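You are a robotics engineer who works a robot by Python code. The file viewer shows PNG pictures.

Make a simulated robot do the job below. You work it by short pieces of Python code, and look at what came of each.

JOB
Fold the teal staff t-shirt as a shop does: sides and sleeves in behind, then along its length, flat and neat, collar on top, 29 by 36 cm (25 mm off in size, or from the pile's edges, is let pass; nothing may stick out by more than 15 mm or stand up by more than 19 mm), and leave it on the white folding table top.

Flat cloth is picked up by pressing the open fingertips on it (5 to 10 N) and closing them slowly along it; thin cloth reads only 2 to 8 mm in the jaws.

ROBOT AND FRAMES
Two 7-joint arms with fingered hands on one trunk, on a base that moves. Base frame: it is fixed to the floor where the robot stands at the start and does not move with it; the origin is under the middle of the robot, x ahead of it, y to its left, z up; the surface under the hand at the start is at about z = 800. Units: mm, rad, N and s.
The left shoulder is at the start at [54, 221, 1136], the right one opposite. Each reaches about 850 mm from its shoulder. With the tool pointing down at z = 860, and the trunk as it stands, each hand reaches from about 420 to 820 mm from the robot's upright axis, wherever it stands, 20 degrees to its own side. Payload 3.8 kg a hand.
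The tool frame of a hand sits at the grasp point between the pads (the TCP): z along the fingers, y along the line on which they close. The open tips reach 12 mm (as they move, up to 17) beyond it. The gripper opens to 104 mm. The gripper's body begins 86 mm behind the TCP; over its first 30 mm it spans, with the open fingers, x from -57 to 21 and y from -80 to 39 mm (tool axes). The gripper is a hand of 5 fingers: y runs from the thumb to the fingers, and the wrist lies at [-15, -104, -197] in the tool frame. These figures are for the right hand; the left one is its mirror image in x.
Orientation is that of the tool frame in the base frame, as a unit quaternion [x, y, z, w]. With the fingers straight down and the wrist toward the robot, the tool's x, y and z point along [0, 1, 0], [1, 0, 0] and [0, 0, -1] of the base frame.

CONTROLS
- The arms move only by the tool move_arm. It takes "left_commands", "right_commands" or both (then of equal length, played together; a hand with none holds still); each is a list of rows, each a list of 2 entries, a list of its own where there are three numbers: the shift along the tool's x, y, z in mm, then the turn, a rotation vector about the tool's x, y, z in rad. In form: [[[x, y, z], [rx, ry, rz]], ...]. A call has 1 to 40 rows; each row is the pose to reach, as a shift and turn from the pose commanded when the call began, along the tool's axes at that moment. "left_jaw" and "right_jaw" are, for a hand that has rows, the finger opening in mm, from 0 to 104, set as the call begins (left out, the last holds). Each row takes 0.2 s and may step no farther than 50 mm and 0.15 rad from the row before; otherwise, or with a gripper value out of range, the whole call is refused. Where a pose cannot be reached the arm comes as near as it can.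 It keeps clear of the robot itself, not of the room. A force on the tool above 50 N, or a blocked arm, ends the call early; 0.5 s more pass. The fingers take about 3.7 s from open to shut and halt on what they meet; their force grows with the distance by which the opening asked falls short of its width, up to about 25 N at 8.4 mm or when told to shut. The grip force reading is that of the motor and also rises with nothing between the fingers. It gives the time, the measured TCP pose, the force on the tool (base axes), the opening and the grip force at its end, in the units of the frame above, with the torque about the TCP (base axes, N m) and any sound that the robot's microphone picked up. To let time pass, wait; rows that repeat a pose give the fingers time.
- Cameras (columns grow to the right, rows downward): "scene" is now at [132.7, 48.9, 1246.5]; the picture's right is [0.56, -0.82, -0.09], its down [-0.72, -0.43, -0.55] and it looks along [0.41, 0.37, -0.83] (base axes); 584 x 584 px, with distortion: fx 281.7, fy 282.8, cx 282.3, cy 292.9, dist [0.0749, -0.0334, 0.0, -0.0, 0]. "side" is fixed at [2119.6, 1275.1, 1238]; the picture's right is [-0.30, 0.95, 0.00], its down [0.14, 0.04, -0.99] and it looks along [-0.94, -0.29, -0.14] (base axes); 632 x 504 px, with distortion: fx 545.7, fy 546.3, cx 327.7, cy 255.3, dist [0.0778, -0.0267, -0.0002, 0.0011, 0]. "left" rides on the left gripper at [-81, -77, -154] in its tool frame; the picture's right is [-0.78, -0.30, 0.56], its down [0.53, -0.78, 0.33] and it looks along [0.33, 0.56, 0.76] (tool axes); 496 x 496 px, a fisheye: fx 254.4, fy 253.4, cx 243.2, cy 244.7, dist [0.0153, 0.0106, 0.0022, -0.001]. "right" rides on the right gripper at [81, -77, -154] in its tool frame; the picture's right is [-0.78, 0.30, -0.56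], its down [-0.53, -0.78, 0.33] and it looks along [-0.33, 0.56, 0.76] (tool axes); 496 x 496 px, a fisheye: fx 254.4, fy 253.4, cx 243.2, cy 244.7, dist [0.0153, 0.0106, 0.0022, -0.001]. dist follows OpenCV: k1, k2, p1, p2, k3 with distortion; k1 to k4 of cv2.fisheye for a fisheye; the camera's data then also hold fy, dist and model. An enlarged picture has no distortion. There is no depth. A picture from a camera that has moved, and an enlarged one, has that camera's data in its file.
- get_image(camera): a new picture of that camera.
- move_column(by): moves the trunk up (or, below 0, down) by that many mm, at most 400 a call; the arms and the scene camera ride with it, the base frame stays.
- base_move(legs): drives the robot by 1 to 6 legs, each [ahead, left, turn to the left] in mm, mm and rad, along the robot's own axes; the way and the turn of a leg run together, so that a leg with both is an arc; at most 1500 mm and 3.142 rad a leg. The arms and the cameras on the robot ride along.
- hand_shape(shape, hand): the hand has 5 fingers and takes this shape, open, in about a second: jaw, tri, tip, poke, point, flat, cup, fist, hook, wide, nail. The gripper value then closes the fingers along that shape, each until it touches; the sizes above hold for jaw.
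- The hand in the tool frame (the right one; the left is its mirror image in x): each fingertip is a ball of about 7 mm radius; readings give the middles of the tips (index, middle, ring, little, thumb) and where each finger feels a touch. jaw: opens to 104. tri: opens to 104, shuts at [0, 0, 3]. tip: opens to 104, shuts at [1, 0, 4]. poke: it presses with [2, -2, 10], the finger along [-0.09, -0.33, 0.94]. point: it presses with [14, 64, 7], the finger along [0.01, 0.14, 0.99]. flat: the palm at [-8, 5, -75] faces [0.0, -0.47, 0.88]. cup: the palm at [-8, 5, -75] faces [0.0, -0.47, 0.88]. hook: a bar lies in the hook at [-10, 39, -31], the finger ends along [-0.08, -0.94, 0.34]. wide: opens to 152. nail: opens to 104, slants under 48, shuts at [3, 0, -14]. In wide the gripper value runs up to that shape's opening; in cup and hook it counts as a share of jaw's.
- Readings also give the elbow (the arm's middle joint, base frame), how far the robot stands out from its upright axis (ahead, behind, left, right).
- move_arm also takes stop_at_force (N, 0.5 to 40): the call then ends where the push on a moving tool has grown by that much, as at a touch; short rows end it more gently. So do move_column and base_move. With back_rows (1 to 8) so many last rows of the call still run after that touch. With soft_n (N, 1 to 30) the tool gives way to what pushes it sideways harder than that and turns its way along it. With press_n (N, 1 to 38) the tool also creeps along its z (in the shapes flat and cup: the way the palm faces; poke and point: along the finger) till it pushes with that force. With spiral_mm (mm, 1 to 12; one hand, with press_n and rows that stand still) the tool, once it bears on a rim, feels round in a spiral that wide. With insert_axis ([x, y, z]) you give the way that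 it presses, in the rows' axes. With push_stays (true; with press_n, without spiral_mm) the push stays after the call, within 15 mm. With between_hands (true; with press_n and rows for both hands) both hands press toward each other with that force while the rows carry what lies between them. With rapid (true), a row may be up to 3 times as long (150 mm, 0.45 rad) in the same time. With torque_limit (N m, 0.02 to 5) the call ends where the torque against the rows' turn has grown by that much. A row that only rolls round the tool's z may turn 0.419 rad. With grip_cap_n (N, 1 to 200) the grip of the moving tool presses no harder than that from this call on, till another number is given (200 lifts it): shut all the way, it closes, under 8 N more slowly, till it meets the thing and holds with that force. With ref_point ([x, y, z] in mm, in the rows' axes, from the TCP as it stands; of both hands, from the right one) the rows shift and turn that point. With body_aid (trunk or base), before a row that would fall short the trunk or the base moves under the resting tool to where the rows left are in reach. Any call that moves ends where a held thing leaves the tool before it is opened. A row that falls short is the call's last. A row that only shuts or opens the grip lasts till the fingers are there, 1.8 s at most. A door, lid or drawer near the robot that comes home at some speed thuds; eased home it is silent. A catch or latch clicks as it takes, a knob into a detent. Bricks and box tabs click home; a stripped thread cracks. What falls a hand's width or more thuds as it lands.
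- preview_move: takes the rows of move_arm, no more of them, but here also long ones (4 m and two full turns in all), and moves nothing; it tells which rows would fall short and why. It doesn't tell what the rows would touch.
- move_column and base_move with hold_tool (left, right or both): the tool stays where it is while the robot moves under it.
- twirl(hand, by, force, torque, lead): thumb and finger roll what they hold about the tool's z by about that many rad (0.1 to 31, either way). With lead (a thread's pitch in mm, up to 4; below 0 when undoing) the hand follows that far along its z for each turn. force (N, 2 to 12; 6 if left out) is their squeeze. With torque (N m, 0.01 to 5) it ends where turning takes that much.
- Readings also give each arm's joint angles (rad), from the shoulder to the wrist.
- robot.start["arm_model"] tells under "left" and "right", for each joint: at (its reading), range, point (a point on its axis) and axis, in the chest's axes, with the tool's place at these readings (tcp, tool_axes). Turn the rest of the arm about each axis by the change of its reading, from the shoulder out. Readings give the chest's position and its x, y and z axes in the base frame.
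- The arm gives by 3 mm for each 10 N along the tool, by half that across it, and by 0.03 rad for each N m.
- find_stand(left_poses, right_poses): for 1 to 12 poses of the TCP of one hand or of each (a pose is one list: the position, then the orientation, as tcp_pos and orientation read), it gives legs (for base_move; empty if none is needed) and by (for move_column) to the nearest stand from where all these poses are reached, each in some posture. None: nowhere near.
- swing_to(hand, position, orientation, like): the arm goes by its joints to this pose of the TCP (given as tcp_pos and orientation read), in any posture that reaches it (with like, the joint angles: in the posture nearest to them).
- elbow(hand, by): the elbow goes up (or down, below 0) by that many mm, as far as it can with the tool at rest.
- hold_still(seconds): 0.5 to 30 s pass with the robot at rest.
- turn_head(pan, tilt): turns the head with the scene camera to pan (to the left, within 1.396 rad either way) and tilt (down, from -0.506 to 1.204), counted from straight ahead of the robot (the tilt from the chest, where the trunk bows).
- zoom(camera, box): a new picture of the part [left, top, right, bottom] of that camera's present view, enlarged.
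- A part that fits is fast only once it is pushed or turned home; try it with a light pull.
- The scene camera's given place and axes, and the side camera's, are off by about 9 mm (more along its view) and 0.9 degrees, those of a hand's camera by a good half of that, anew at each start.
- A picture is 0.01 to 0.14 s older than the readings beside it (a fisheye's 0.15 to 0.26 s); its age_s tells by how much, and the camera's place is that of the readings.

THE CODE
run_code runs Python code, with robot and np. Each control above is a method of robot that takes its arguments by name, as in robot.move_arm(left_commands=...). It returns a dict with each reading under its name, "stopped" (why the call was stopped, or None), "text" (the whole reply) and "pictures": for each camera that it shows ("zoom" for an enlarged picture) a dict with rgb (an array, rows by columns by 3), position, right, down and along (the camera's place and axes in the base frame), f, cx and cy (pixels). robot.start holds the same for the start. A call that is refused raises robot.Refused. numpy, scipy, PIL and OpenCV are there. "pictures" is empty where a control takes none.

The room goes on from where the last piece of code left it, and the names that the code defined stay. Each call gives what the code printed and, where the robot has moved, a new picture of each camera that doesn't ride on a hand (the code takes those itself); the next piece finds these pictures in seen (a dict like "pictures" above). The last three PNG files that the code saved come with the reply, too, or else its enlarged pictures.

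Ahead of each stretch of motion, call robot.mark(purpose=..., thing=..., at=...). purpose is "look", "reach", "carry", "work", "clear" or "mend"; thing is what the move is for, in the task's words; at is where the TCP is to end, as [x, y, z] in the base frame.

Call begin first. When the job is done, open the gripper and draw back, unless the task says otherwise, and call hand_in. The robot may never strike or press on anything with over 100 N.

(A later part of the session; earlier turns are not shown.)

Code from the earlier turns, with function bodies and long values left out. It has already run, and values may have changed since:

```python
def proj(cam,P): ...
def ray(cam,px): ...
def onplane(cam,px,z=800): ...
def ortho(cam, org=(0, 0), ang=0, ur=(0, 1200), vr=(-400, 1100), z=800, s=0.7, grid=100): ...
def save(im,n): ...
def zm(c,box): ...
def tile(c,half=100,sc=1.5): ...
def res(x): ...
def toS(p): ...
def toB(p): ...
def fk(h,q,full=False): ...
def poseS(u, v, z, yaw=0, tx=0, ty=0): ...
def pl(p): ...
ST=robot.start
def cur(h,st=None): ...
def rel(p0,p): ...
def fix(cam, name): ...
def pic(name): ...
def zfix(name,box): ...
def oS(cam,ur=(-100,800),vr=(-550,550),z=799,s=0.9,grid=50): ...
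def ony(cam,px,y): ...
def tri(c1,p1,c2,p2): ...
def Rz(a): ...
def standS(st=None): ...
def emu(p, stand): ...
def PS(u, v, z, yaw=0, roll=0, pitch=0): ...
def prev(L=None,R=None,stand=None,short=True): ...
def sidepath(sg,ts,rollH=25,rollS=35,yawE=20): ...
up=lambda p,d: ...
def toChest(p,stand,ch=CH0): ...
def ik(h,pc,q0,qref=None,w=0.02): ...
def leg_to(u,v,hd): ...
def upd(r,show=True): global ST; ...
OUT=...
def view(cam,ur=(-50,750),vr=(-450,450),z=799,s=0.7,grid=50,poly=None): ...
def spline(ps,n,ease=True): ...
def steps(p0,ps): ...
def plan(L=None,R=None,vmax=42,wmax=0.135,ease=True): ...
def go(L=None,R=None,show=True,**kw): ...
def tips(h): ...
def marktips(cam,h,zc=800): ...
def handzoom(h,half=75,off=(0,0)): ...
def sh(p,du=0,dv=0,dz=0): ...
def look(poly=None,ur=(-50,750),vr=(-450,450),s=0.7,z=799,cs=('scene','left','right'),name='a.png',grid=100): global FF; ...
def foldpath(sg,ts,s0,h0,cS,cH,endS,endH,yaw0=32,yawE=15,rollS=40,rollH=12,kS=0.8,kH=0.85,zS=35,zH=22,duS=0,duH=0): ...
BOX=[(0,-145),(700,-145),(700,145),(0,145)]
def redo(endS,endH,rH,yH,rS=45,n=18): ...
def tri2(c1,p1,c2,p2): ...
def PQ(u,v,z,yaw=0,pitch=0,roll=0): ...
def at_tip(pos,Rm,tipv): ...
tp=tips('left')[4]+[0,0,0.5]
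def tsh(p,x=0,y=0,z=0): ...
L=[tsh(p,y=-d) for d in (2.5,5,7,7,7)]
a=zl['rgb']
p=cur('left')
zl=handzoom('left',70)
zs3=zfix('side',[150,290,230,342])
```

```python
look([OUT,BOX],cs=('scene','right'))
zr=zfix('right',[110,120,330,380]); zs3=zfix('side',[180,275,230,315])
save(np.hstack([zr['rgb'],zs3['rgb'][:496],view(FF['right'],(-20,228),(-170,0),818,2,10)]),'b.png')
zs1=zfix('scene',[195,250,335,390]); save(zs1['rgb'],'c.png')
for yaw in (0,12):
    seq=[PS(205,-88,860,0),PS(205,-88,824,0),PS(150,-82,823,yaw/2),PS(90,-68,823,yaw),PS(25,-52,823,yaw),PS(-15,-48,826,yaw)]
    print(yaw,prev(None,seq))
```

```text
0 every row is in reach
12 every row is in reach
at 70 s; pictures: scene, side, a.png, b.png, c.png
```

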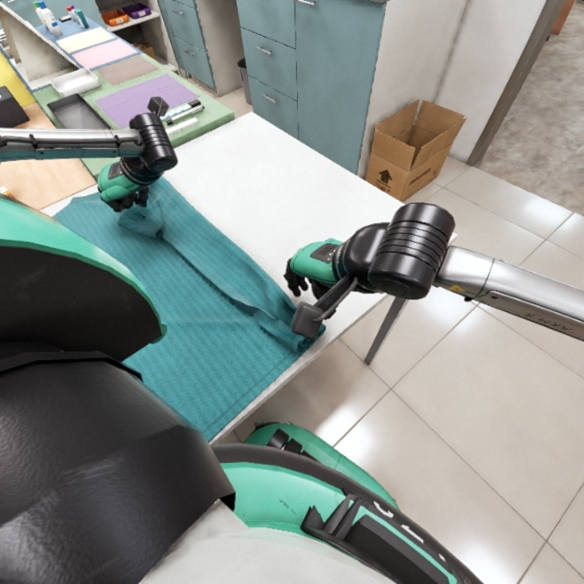

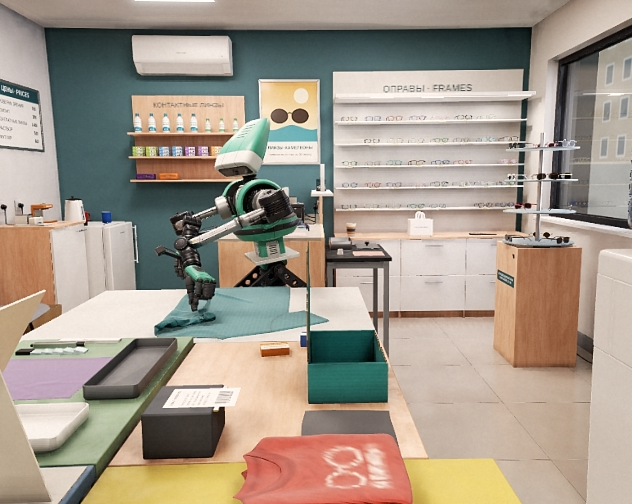

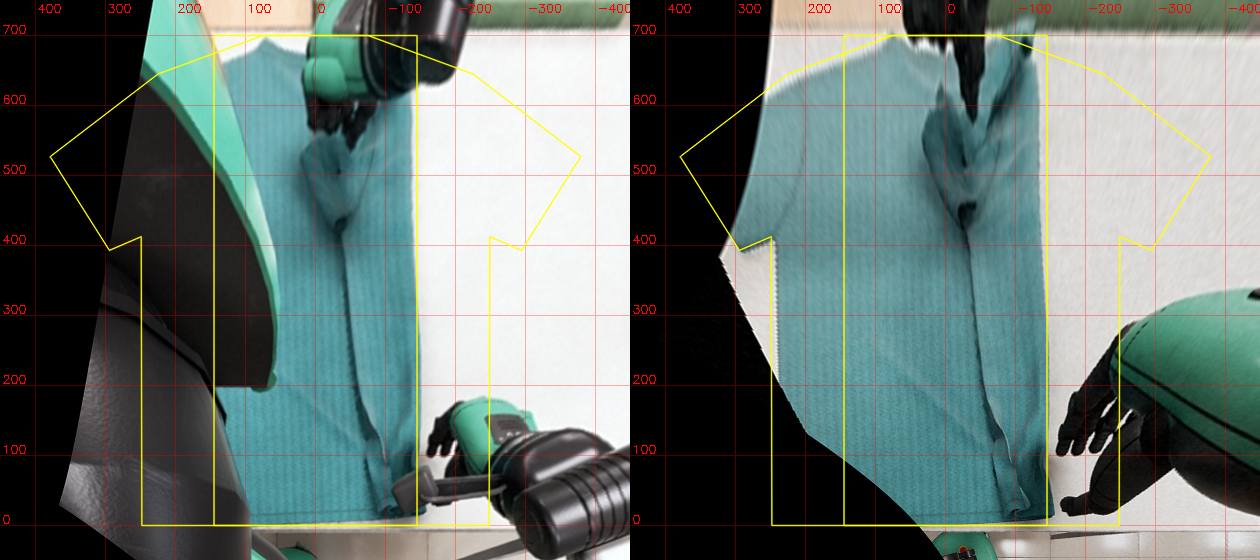

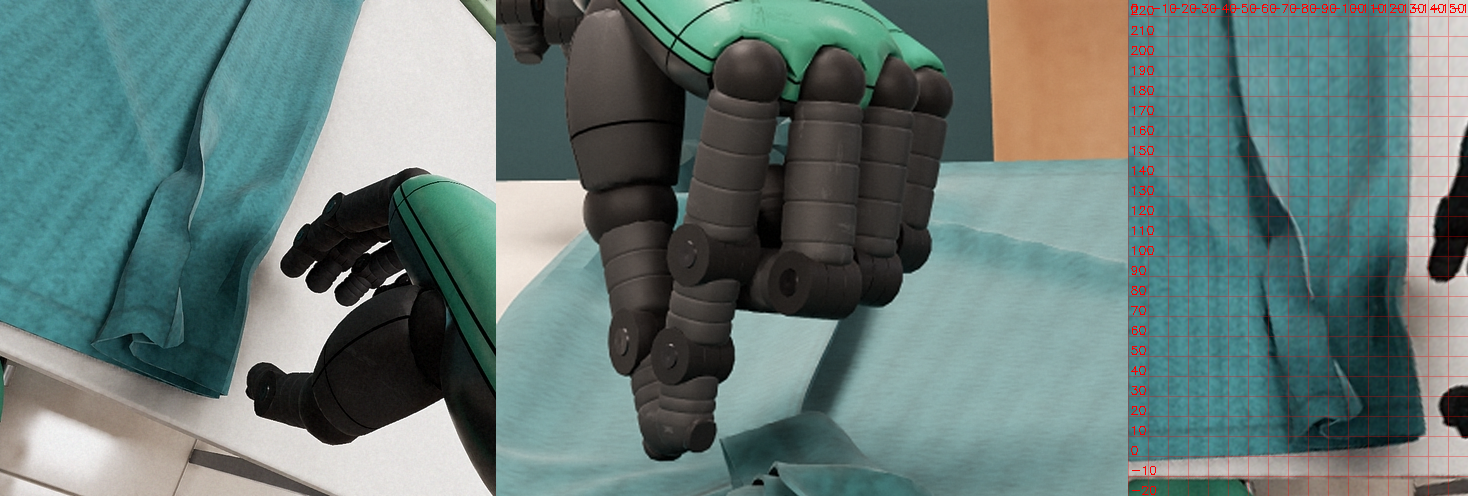

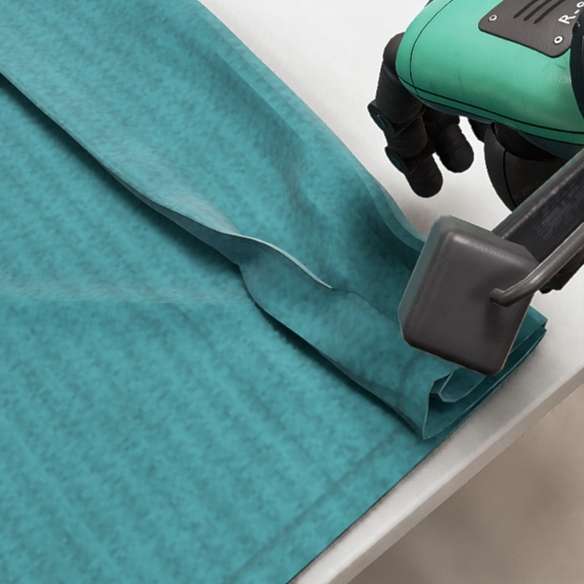

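```python
L,R=plan(None,[PS(150,-105,852,0),PS(200,-88,832,0),PS(190,-84,823,0),PS(150,-80,823,4),PS(105,-72,823,8)],vmax=20)
print(len(R),prev(None,R))
robot.mark(purpose='mend',thing="t-shirt's curled right hem corner",at=list(map(float,toB([-15,-50,826]))))
r=go(None,R+[R[-1]])
zr=zfix('right',[110,170,360,470]); zs1=zfix('scene',[195,250,335,390])
save(np.hstack([zr['rgb'],zs1['rgb'][:496]]),'a.png')
look([OUT,BOX],cs=('scene','right'),name='b.png')
```

```text
22 every row is in reach
t 77.3 stopped None stand [-209.9  107.2  -72.8]
left [496.6 -42.5 839.6] F [-0.6, 0.2, 0.2] w 0.0 g 3.0 q [ 0.7   1.65 -0.97  1.83  0.79 -1.62  2.55]
right [104.7 -72.1 823. ] F [0.0, 0.4, -0.5] w 43.8 g 0.2 q [ 1.35 -0.03 -1.65  1.78 -2.24  1.01 -2.64]
at 77 s; pictures: scene, side, a.png, b.png
```

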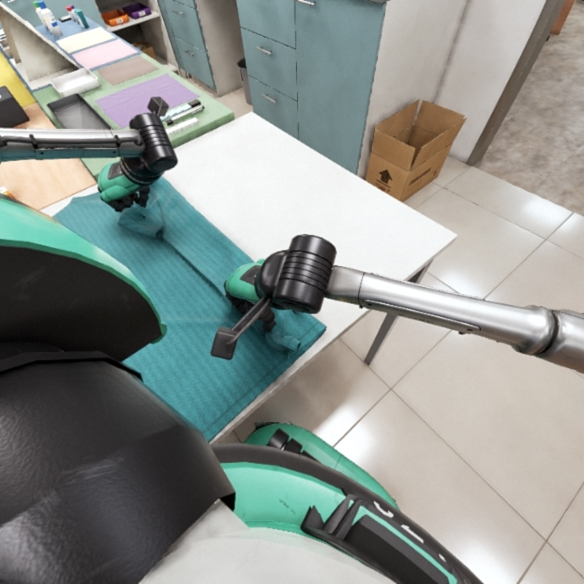

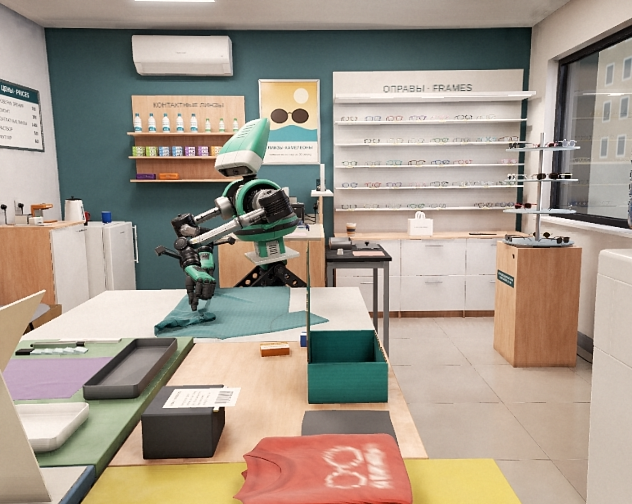

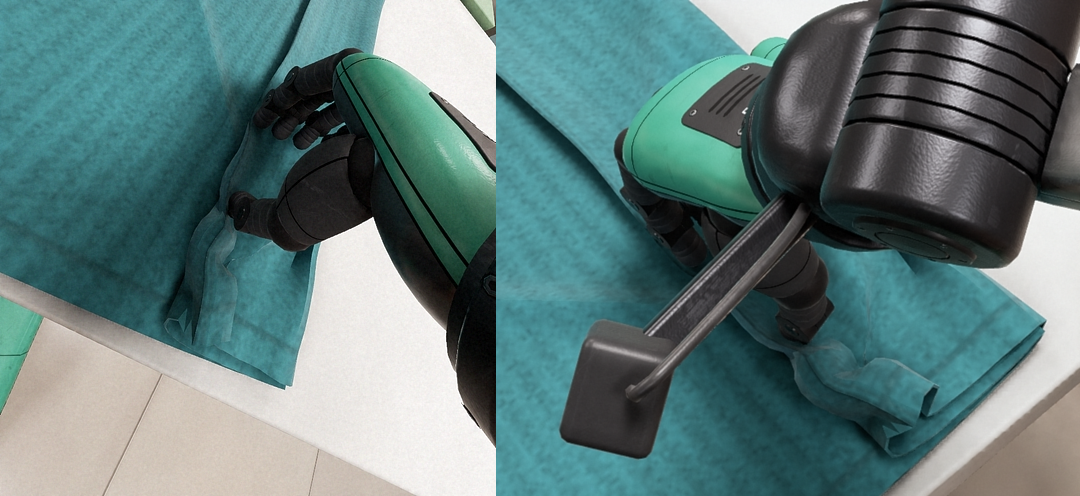

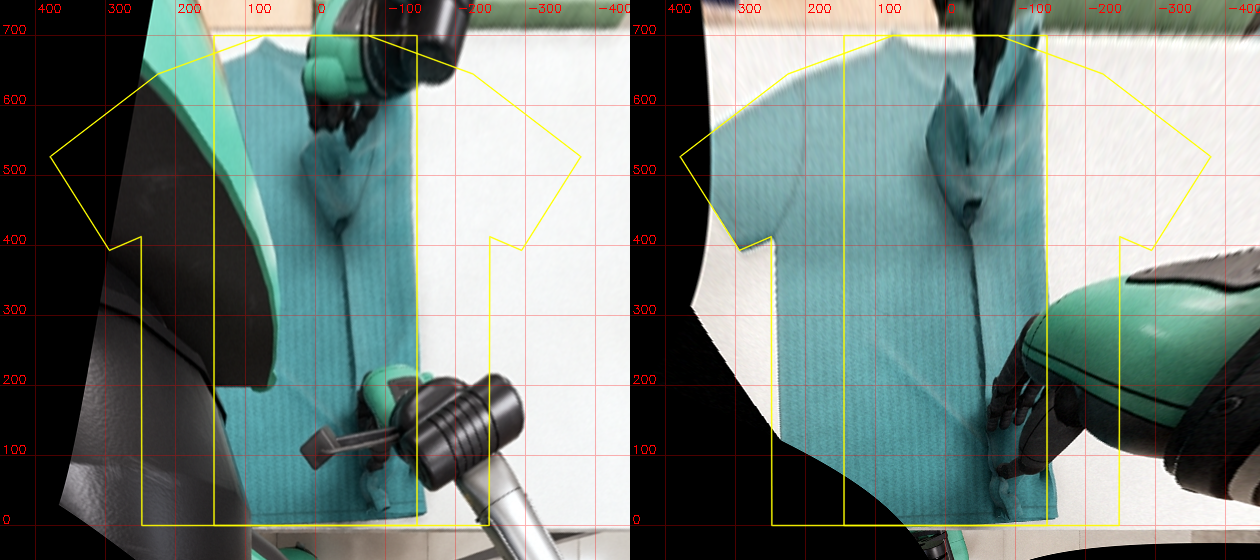

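```python
L,R=plan(None,[PS(70,-58,823,10),PS(30,-46,823,12),PS(-12,-44,824,10),PS(-35,-50,845,5)],vmax=16)
print(len(R),prev(None,R))
r=go(None,R+[R[-1]])
zr=zfix('right',[110,110,360,410]); zs1=zfix('scene',[195,270,335,410])
save(np.hstack([zr['rgb'],zs1['rgb'][:496]]),'a.png')
look([OUT,BOX],cs=('scene','right'),name='b.png')
```

```text
13 every row is in reach
t 80.8 stopped None stand [-209.9  107.2  -72.8]
left [496.5 -42.6 839.7] F [-0.5, 0.4, 0.3] w 0.0 g 3.4 q [ 0.7   1.65 -0.97  1.83  0.79 -1.62  2.55]
right [-34.9 -50.7 844.3] F [0.7, 0.0, -0.5] w 43.8 g 0.1 q [ 1.33  0.35 -1.68  2.37 -2.42  1.15 -2.42]
at 81 s; pictures: scene, side, a.png, b.png
```

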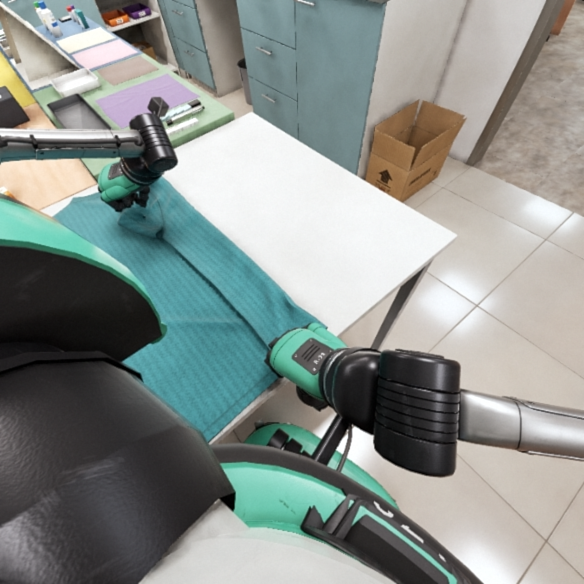

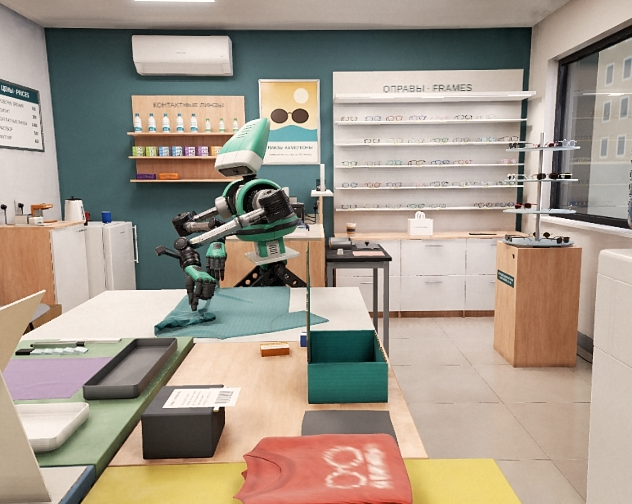

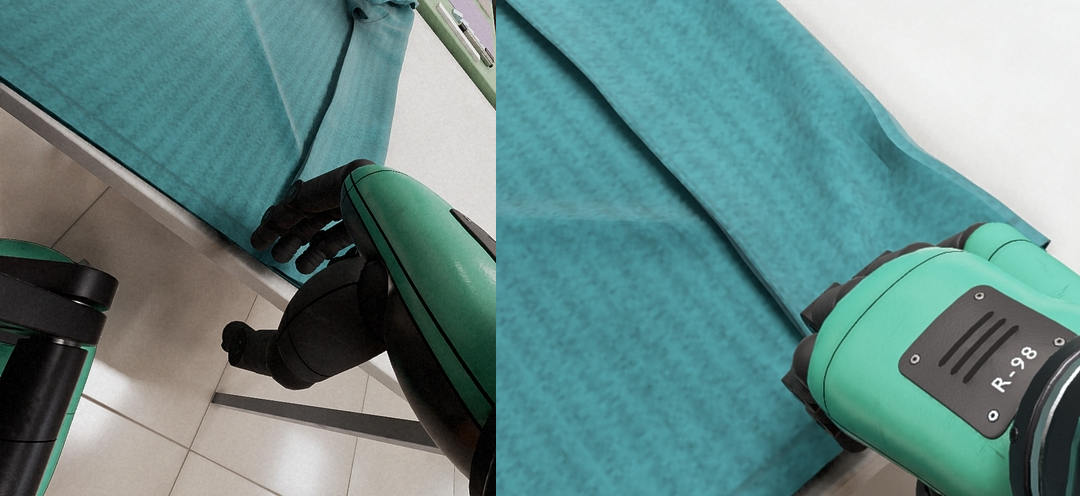

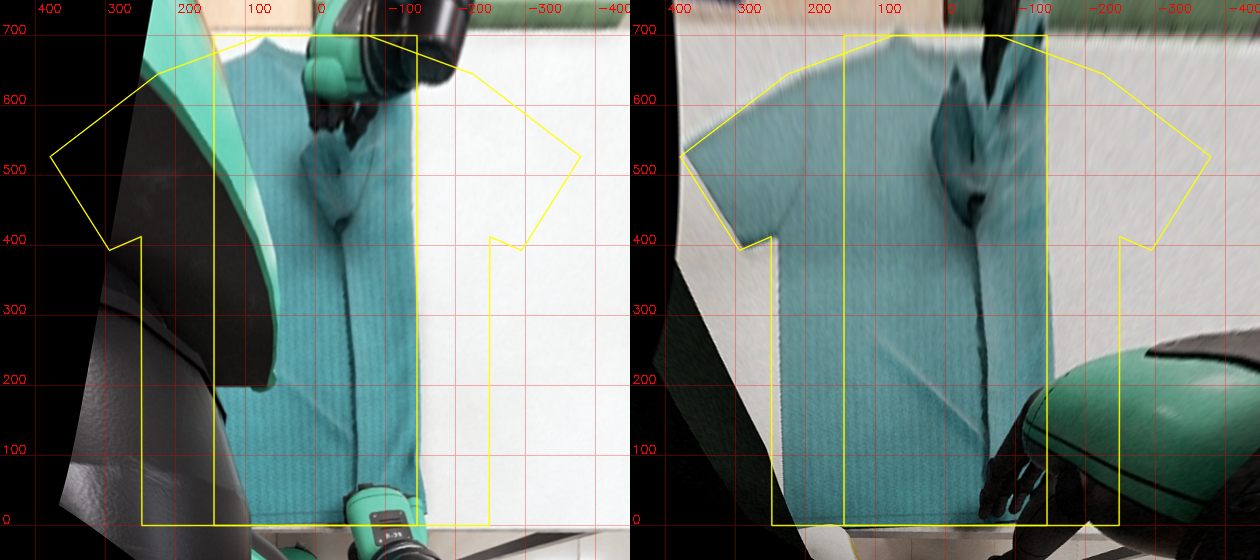

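```python
def pinpose(pin,r,yaw,dzi=4,roll=0):
    # thumb centre at pin, index r away along yaw, dzi higher
    pit=np.degrees(np.arcsin((dzi+0.7)/r))
    return at_tip(pin,PQ(0,0,0,yaw,pit,roll)[1],[0,-r/2-0.3,3])
pin=np.array([490,-95,809.])
for roll in (0,15):
    seq=[pinpose(pin,r_,y,4,roll) for r_,y in ((70,-14),(80,0),(90,15),(95,40),(110,62),(118,80),(118,100),(115,120))]
    print(roll,prev(seq,None))
hv=up(pinpose(pin,66,-14),45)
L,R=plan([up(cur('left'),12),hv],[PS(-10,-140,880,0)],vmax=20,wmax=0.12)
print(prev(L,R))
robot.mark(purpose='mend',thing="t-shirt's curled right sleeve",at=list(map(float,hv[0])))
r=go(L+[L[-1]],R+[R[-1]],left_jaw=51,grip_cap_n=200)
print(ST['left_fingertips'])
zl=zfix('left',[190,150,370,400]); zs2=zfix('scene',[105,150,205,250]); zs3=zfix('side',[145,295,225,345]); zr2=zfix('right',[205,35,285,115])
save(np.hstack([zl['rgb'],zr2['rgb']]),'a.png'); save(np.hstack([zs2['rgb'][:504],zs3['rgb']]),'b.png')
look([OUT,BOX],cs=('scene','left'),ur=(370,700),vr=(-200,100),s=1.8,z=815,name='c.png',grid=20)
```

```text
0 every row is in reach
15 every row is in reach
every row is in reach
t 83.9 stopped None stand [-209.9  107.2  -72.8]
left [ 521.6 -103.   859.8] F [0.0, 0.3, 0.1] w 50.8 g 0.0 q [ 0.65  1.82 -0.93  1.76  0.92 -0.88  1.48]
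right [  -9.5 -139.7  879.8] F [0.3, 0.1, -1.1] w 43.8 g 0.0 q [ 1.44  0.42 -1.54  2.21 -2.16  1.09 -2.58]
[[0.3, 33.2, 3.3], [9.0, -2.5, -47.2], [24.8, -7.1, -55.4], [37.3, -8.5, -62.3], [0.0, -32.9, 3.5]]
at 84 s; pictures: scene, side, a.png, b.png, c.png
```

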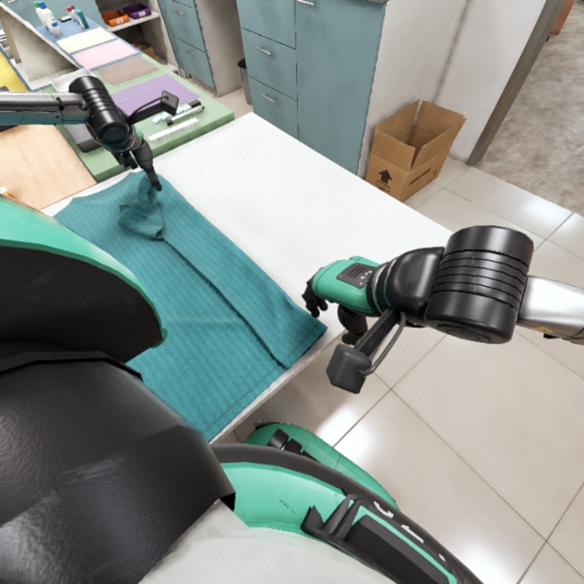

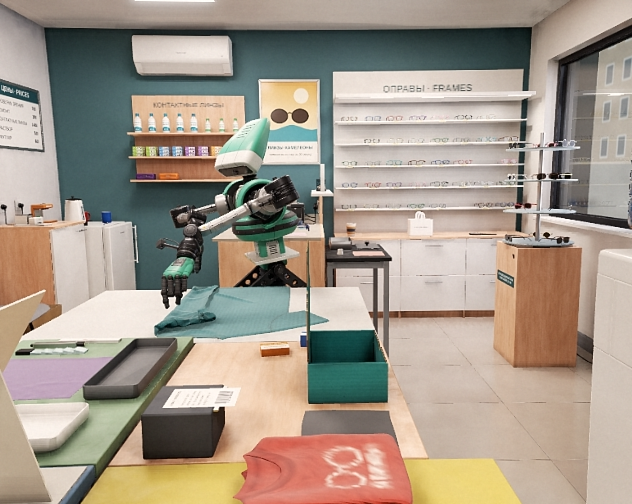

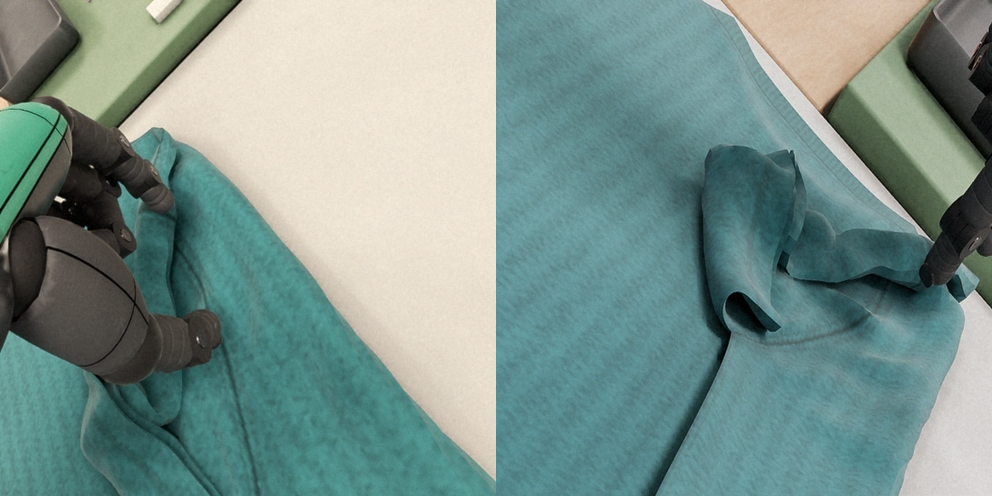

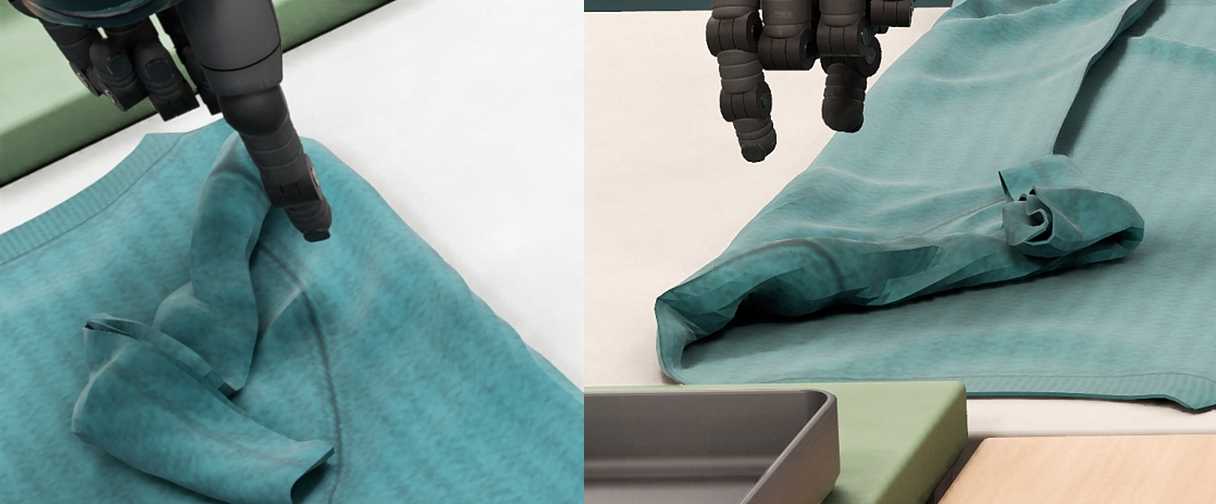

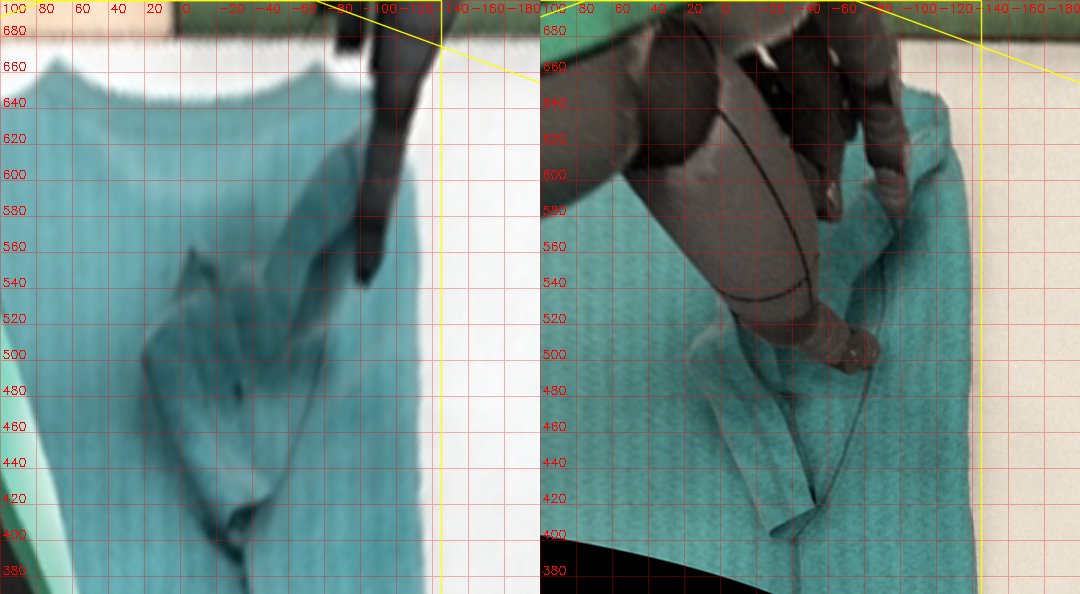

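```python
pin=np.array([518,-113,811.])
p0=pinpose(pin,24,56,4,8)
L,_=plan([up(p0,32),p0],None,vmax=18,wmax=0.12)
print(len(L),prev(L,None))
r=go(L,None,left_jaw=9)
r=go([cur('left')]*3,None,press_n=5)
print(tips('left')[[0,4]],ST['left_fingertips'],ST['left_moment'])
zl=handzoom('left',60); zr2=zfix('right',[215,45,295,125]); zs3=zfix('side',[145,295,225,345])
save(np.hstack([zl['rgb'],zr2['rgb'],zs3['rgb'][:496]]),'a.png')
```

```text
15 every row is in reach
t 87.4 stopped None stand [-209.9  107.2  -72.8]
left [ 524.8 -103.4  816.3] F [-0.3, 0.4, 0.4] w 6.3 g 0.0 q [ 0.83  1.18 -0.8   1.31  0.57 -1.87  2.26]
right [  -9.3 -140.   880.3] F [0.0, -0.1, -0.9] w 43.8 g 0.1 q [ 1.45  0.42 -1.54  2.21 -2.15  1.1  -2.57]
t 88.5 stopped None stand [-209.9  107.2  -72.8]
left [ 525.3 -102.9  813. ] F [-0.3, -0.3, 2.1] w 8.0 g 0.1 q [ 0.82  1.18 -0.8   1.3   0.56 -1.86  2.26]
right [  -9.5 -139.8  880.1] F [0.0, -0.1, -0.8] w 43.8 g 0.0 q [ 1.45  0.41 -1.54  2.21 -2.15  1.1  -2.58]
  > left_mean force: [-0.43, -0.04, 1.64]
  > right_mean force: [-0.04, -0.1, -0.86]
[[ 533.76  -93.23  810.41]
 [ 519.1  -112.28  807.99]] [[-0.9, 12.0, 5.2], [9.0, -2.5, -47.2], [24.8, -7.1, -55.4], [37.3, -8.5, -62.3], [0.3, -12.0, 2.7]] [-0.08, 0.0, -0.04]
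at 88 s; pictures: scene, side, a.png
```

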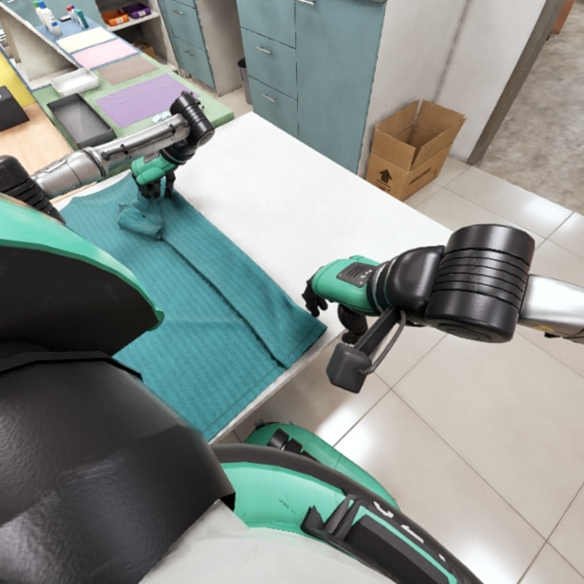

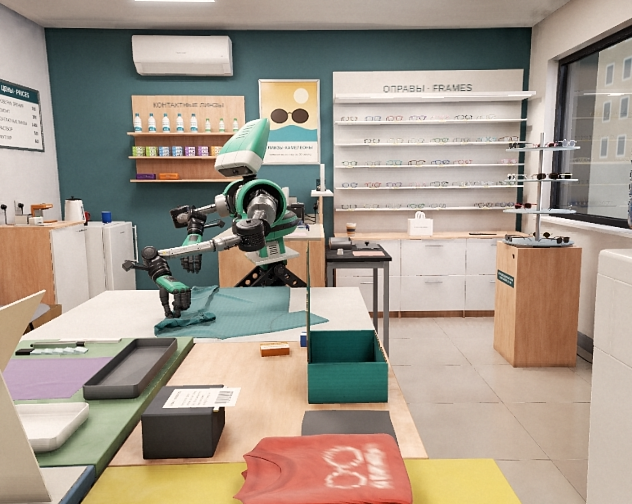

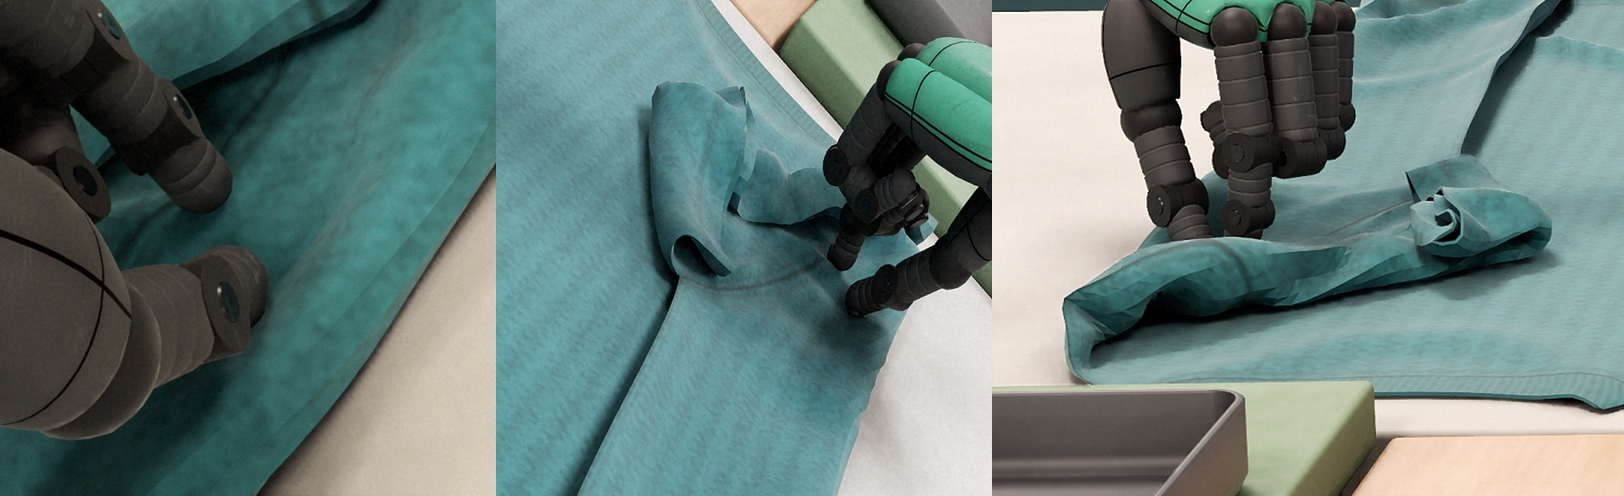

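```python
pin=tips('left')[4].copy()
def spread(pin,r0,r1,y0,y1,n,dzi=3.5,roll=8,hold=1):
    o=[pinpose(pin,r0+(r1-r0)*(i+1)/n,y0+(y1-y0)*(i+1)/n,dzi,roll) for i in range(n)]
    return o+[o[-1]]*hold
L=spread(pin,24,74,56,56,9)
r=go(L,None,left_jaw=59,press_n=5)
print(tips('left')[[0,4]],ST['left_fingertips'],ST['left_moment'])
zl=handzoom('left',80); zr2=zfix('right',[215,45,295,125]); zs3=zfix('side',[145,295,225,345])
save(np.hstack([zl['rgb'],zr2['rgb'],zs3['rgb'][:496]]),'a.png')
```

```text
t 91.0 stopped None stand [-209.9  107.2  -72.8]
left [540.1 -81.3 811.3] F [-0.4, -0.7, 3.6] w 64.4 g 0.0 q [ 0.71  1.31 -0.72  1.34  0.74 -1.71  2.26]
right [  -9.7 -139.9  880.1] F [0.3, -0.2, -1.0] w 43.8 g 0.1 q [ 1.45  0.42 -1.54  2.21 -2.15  1.1  -2.58]
[[ 561.06  -52.05  808.99]
 [ 516.3  -116.9   806.41]] [[-0.5, 35.8, 4.5], [9.0, -2.5, -47.2], [24.8, -7.1, -55.4], [35.4, -9.0, -61.8], [0.3, -43.0, 2.4]] [-0.18, 0.01, -0.02]
at 91 s; pictures: scene, side, a.png
```

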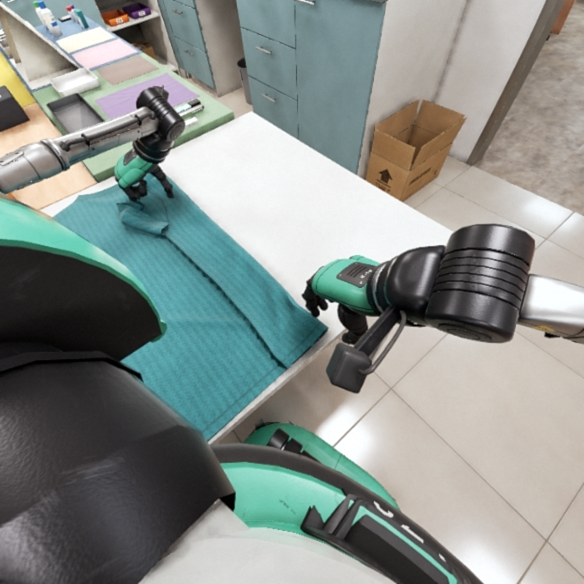

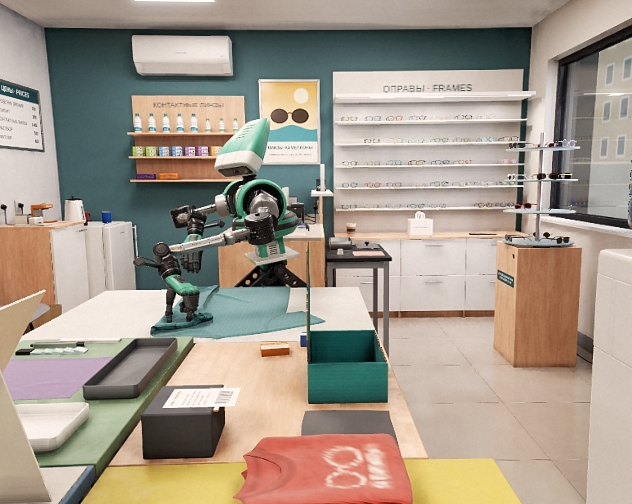

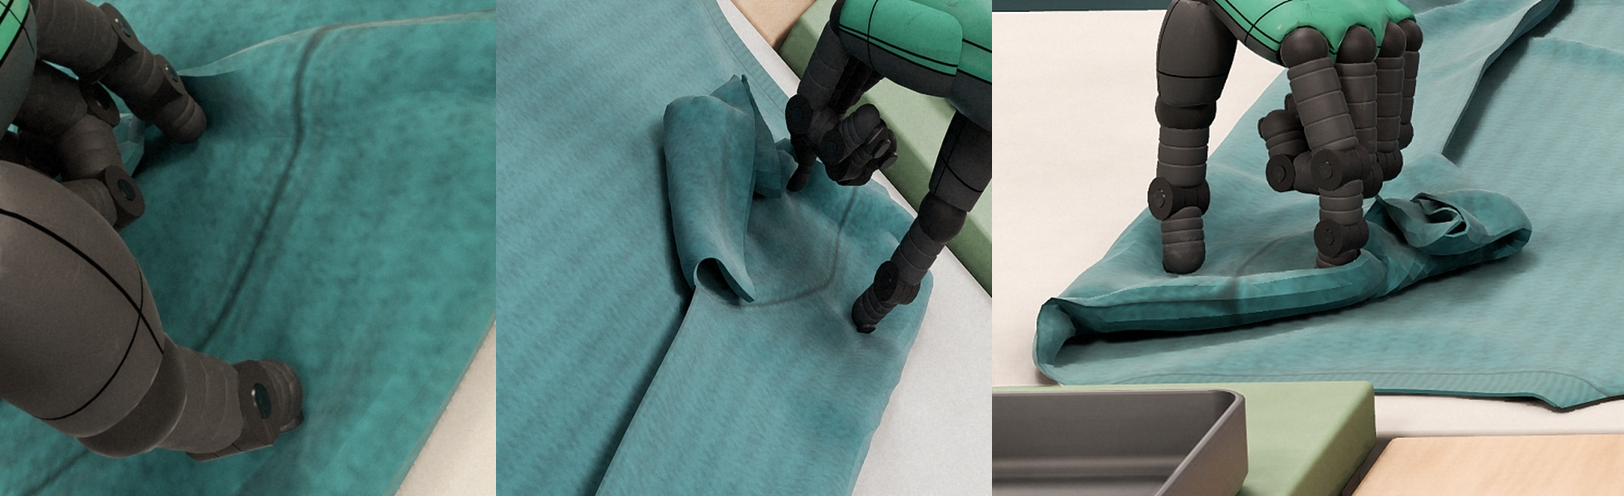

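```python
pin=tips('left')[4].copy()
L=spread(pin,79,115,56,70,7,4.5,hold=0)+spread(pin,115,115,70,84,3,4.5)
print(prev(L,None))
r=go(L,None,left_jaw=101,press_n=4)
print(tips('left')[[0,4]],ST['left_fingertips'],ST['left_moment'])
zl=zfix('left',[150,130,370,400]); zr2=zfix('right',[205,35,295,125]); zs3=zfix('side',[145,290,235,345])
save(np.hstack([zl['rgb'],zr2['rgb'],zs3['rgb'][:496]]),'a.png')
zs2=zfix('scene',[95,150,205,260]); save(zs2['rgb'],'b.png')
```

```text
every row is in reach
t 93.4 stopped None stand [-209.9  107.2  -72.8]
left [522.5 -59.5 809.8] F [-0.3, -0.8, 5.2] w 96.9 g 0.1 q [ 0.78  1.18 -0.65  1.14  0.78 -1.96  2.53]
right [  -9.9 -139.9  880.1] F [0.4, -0.2, -0.7] w 43.8 g 0.2 q [ 1.45  0.42 -1.54  2.21 -2.15  1.1  -2.58]
[[ 529.47   -2.93  809.63]
 [ 516.13 -116.89  805.49]] [[-0.2, 56.9, 2.7], [9.0, -2.5, -47.2], [24.8, -7.1, -55.4], [35.4, -9.0, -61.8], [0.1, -57.9, 1.8]] [-0.31, -0.07, -0.05]
at 93 s; pictures: scene, side, a.png, b.png
```

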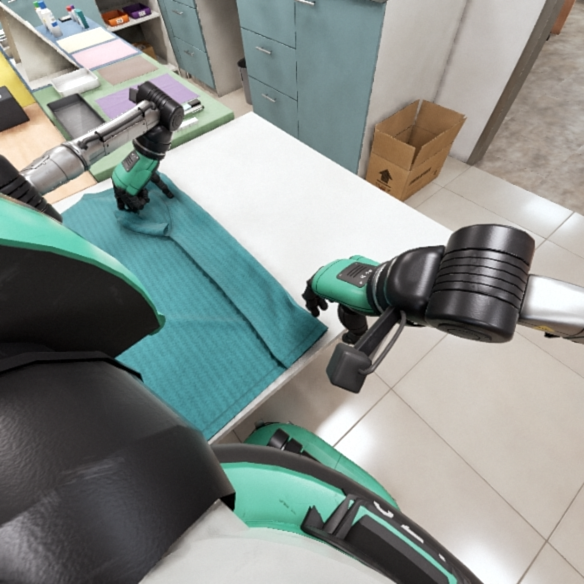

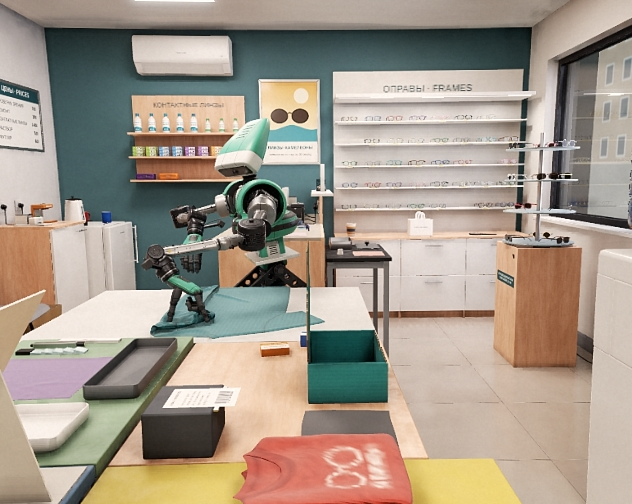

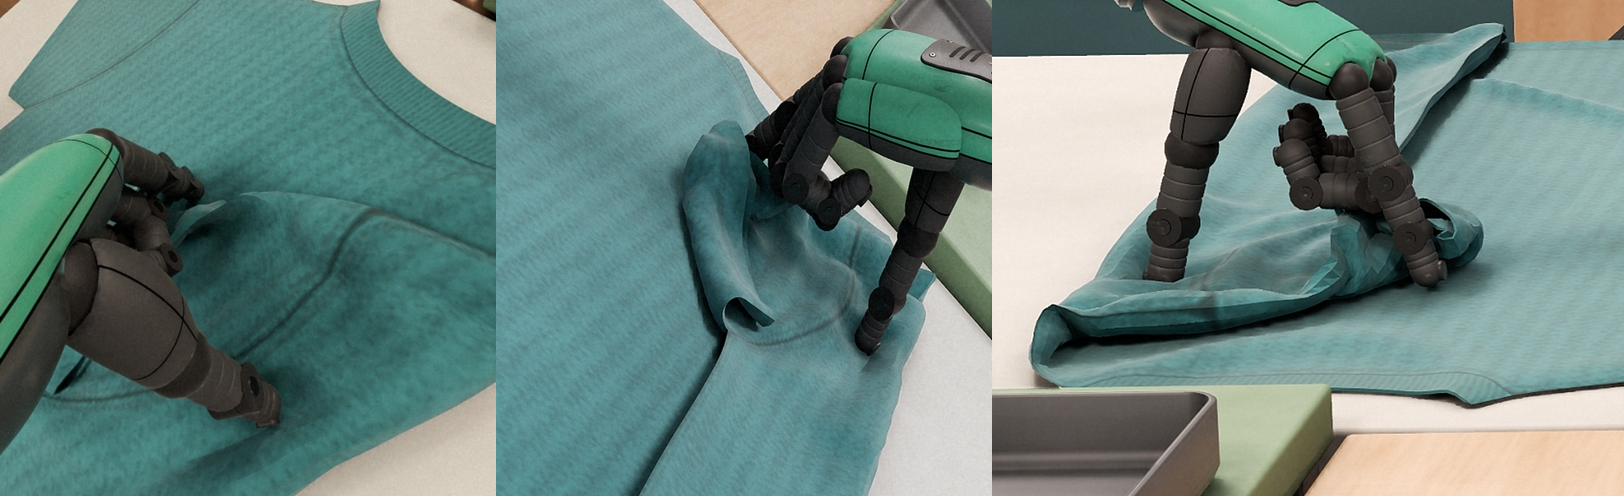

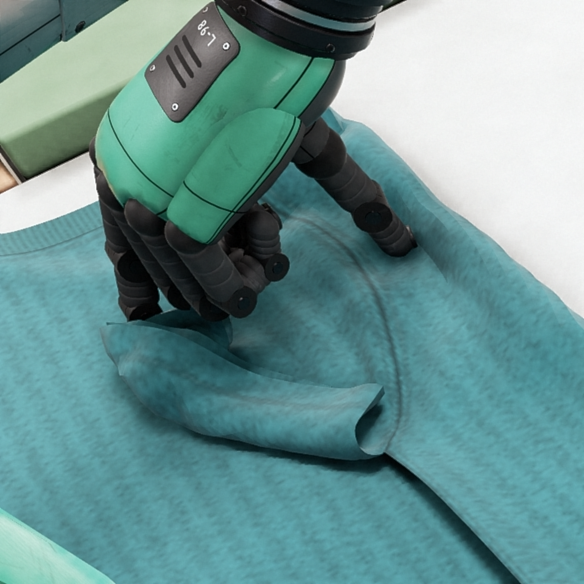

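```python
p=cur('left')
hv=up(pinpose(np.array([478,-75,809.]),40,72,4,8),52)
L,_=plan([sh(p,2,0,30),hv],None,vmax=20)
r=go(L+[L[-1]]*2,None)
zl=zfix('left',[150,130,370,400]); zr2=zfix('right',[205,35,295,125]); zs3=zfix('side',[145,290,235,345])
save(np.hstack([zl['rgb'],zr2['rgb'],zs3['rgb'][:496]]),'a.png')
zs2=zfix('scene',[95,150,205,260]); save(zs2['rgb'],'b.png')
look([OUT,BOX],cs=('scene','left'),ur=(370,700),vr=(-200,100),s=1.8,z=815,name='c.png',grid=20)
```

```text
t 95.0 stopped None stand [-209.9  107.2  -72.8]
left [483.5 -55.8 863.8] F [0.2, 0.3, 0.3] w 99.0 g 0.1 q [ 1.01  1.41 -1.03  1.52  0.96 -2.01  2.59]
right [  -9.3 -139.9  879.9] F [0.2, 0.1, -0.8] w 43.8 g 0.0 q [ 1.44  0.42 -1.54  2.2  -2.15  1.09 -2.58]
  > left_mean force: [-0.38, 0.01, 0.29]
  > right_mean force: [0.24, 0.13, -0.79]
at 95 s; pictures: scene, side, a.png, b.png, c.png
```

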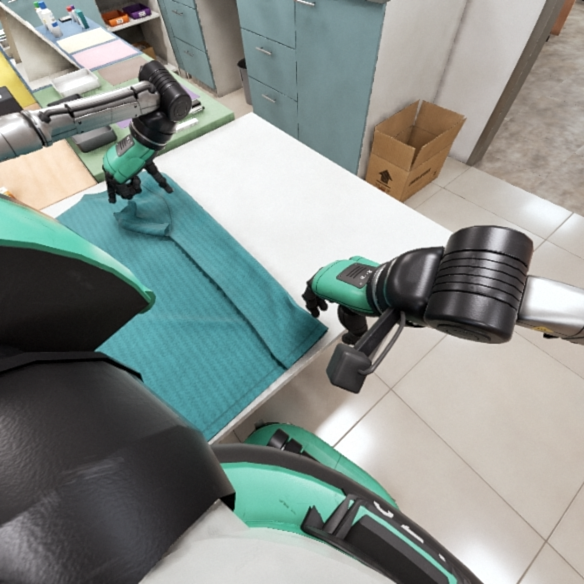

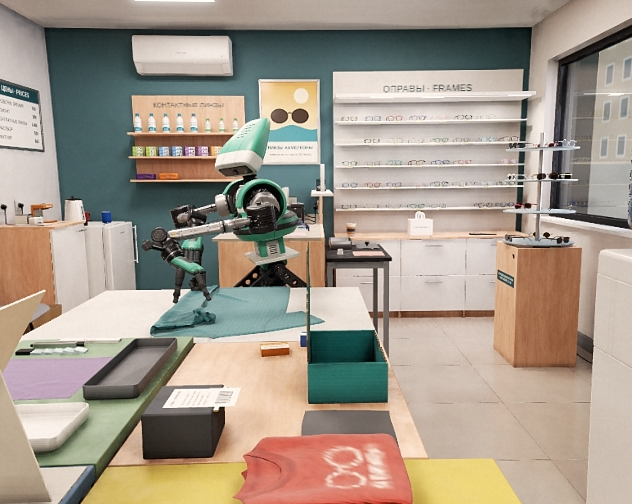

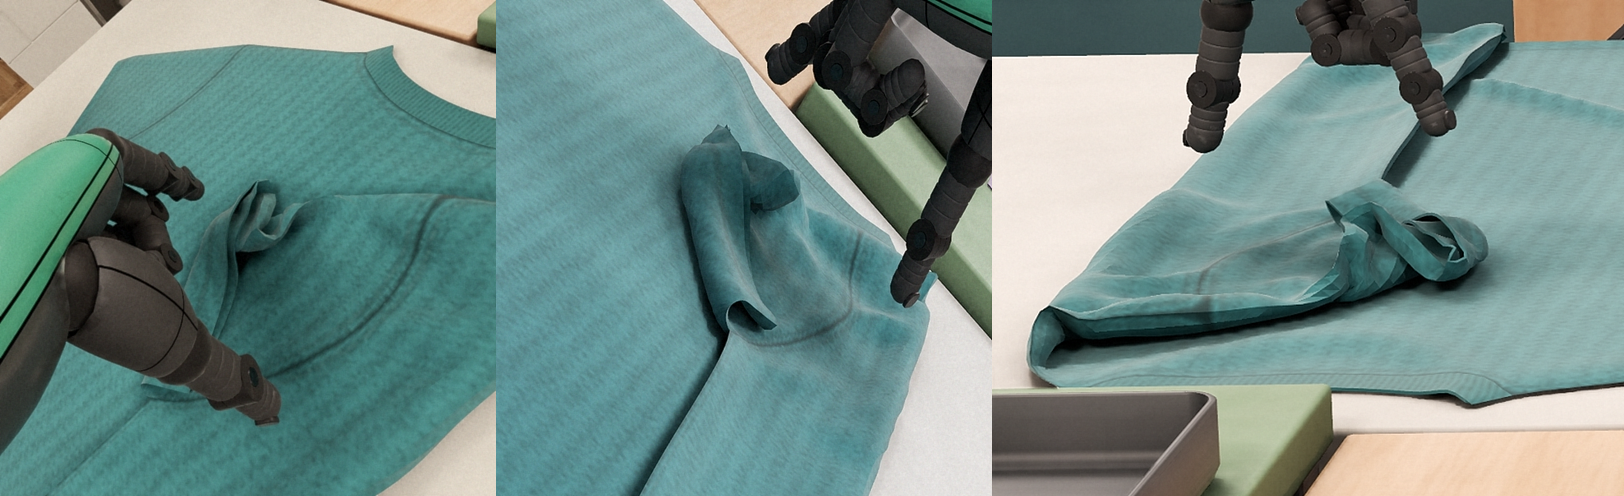

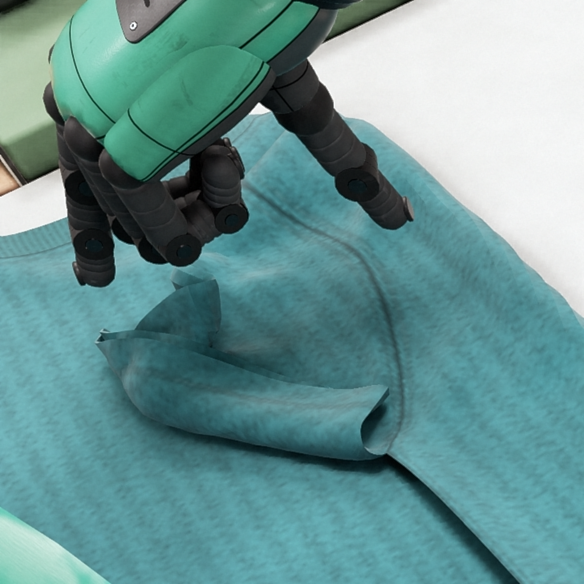

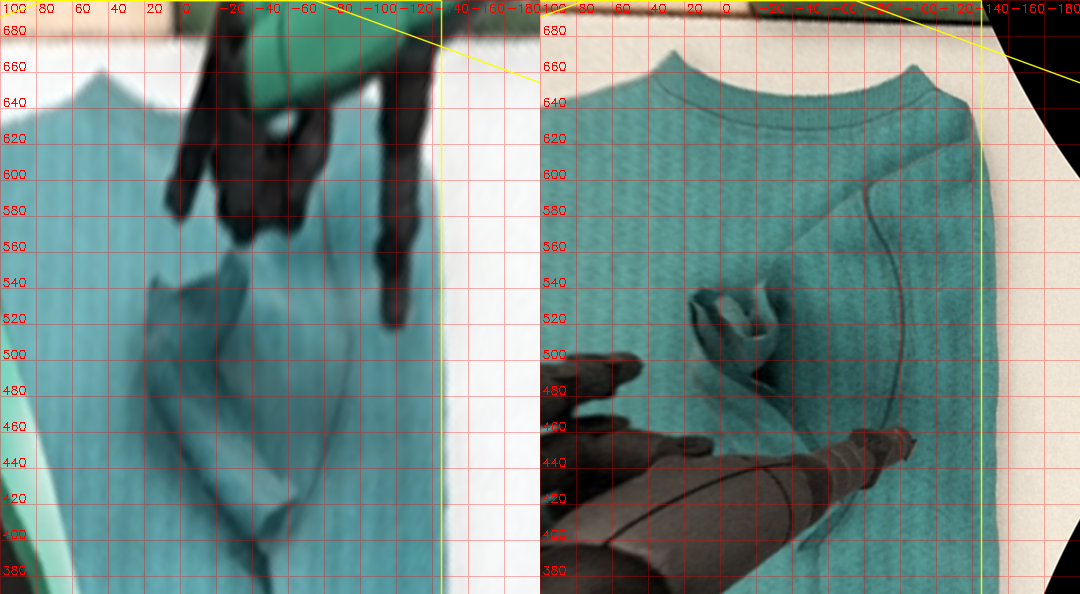

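```python
look(None,ur=(-50,750),vr=(-250,420),s=0.95,z=800,grid=50)
zs=zfix('side',[140,275,345,350]); save(zs['rgb'],'b.png')
zn=zfix('left',[270,130,450,300]); save(zn['rgb'],'c.png')
```

```text
at 95 s; pictures: a.png, b.png, c.png
```

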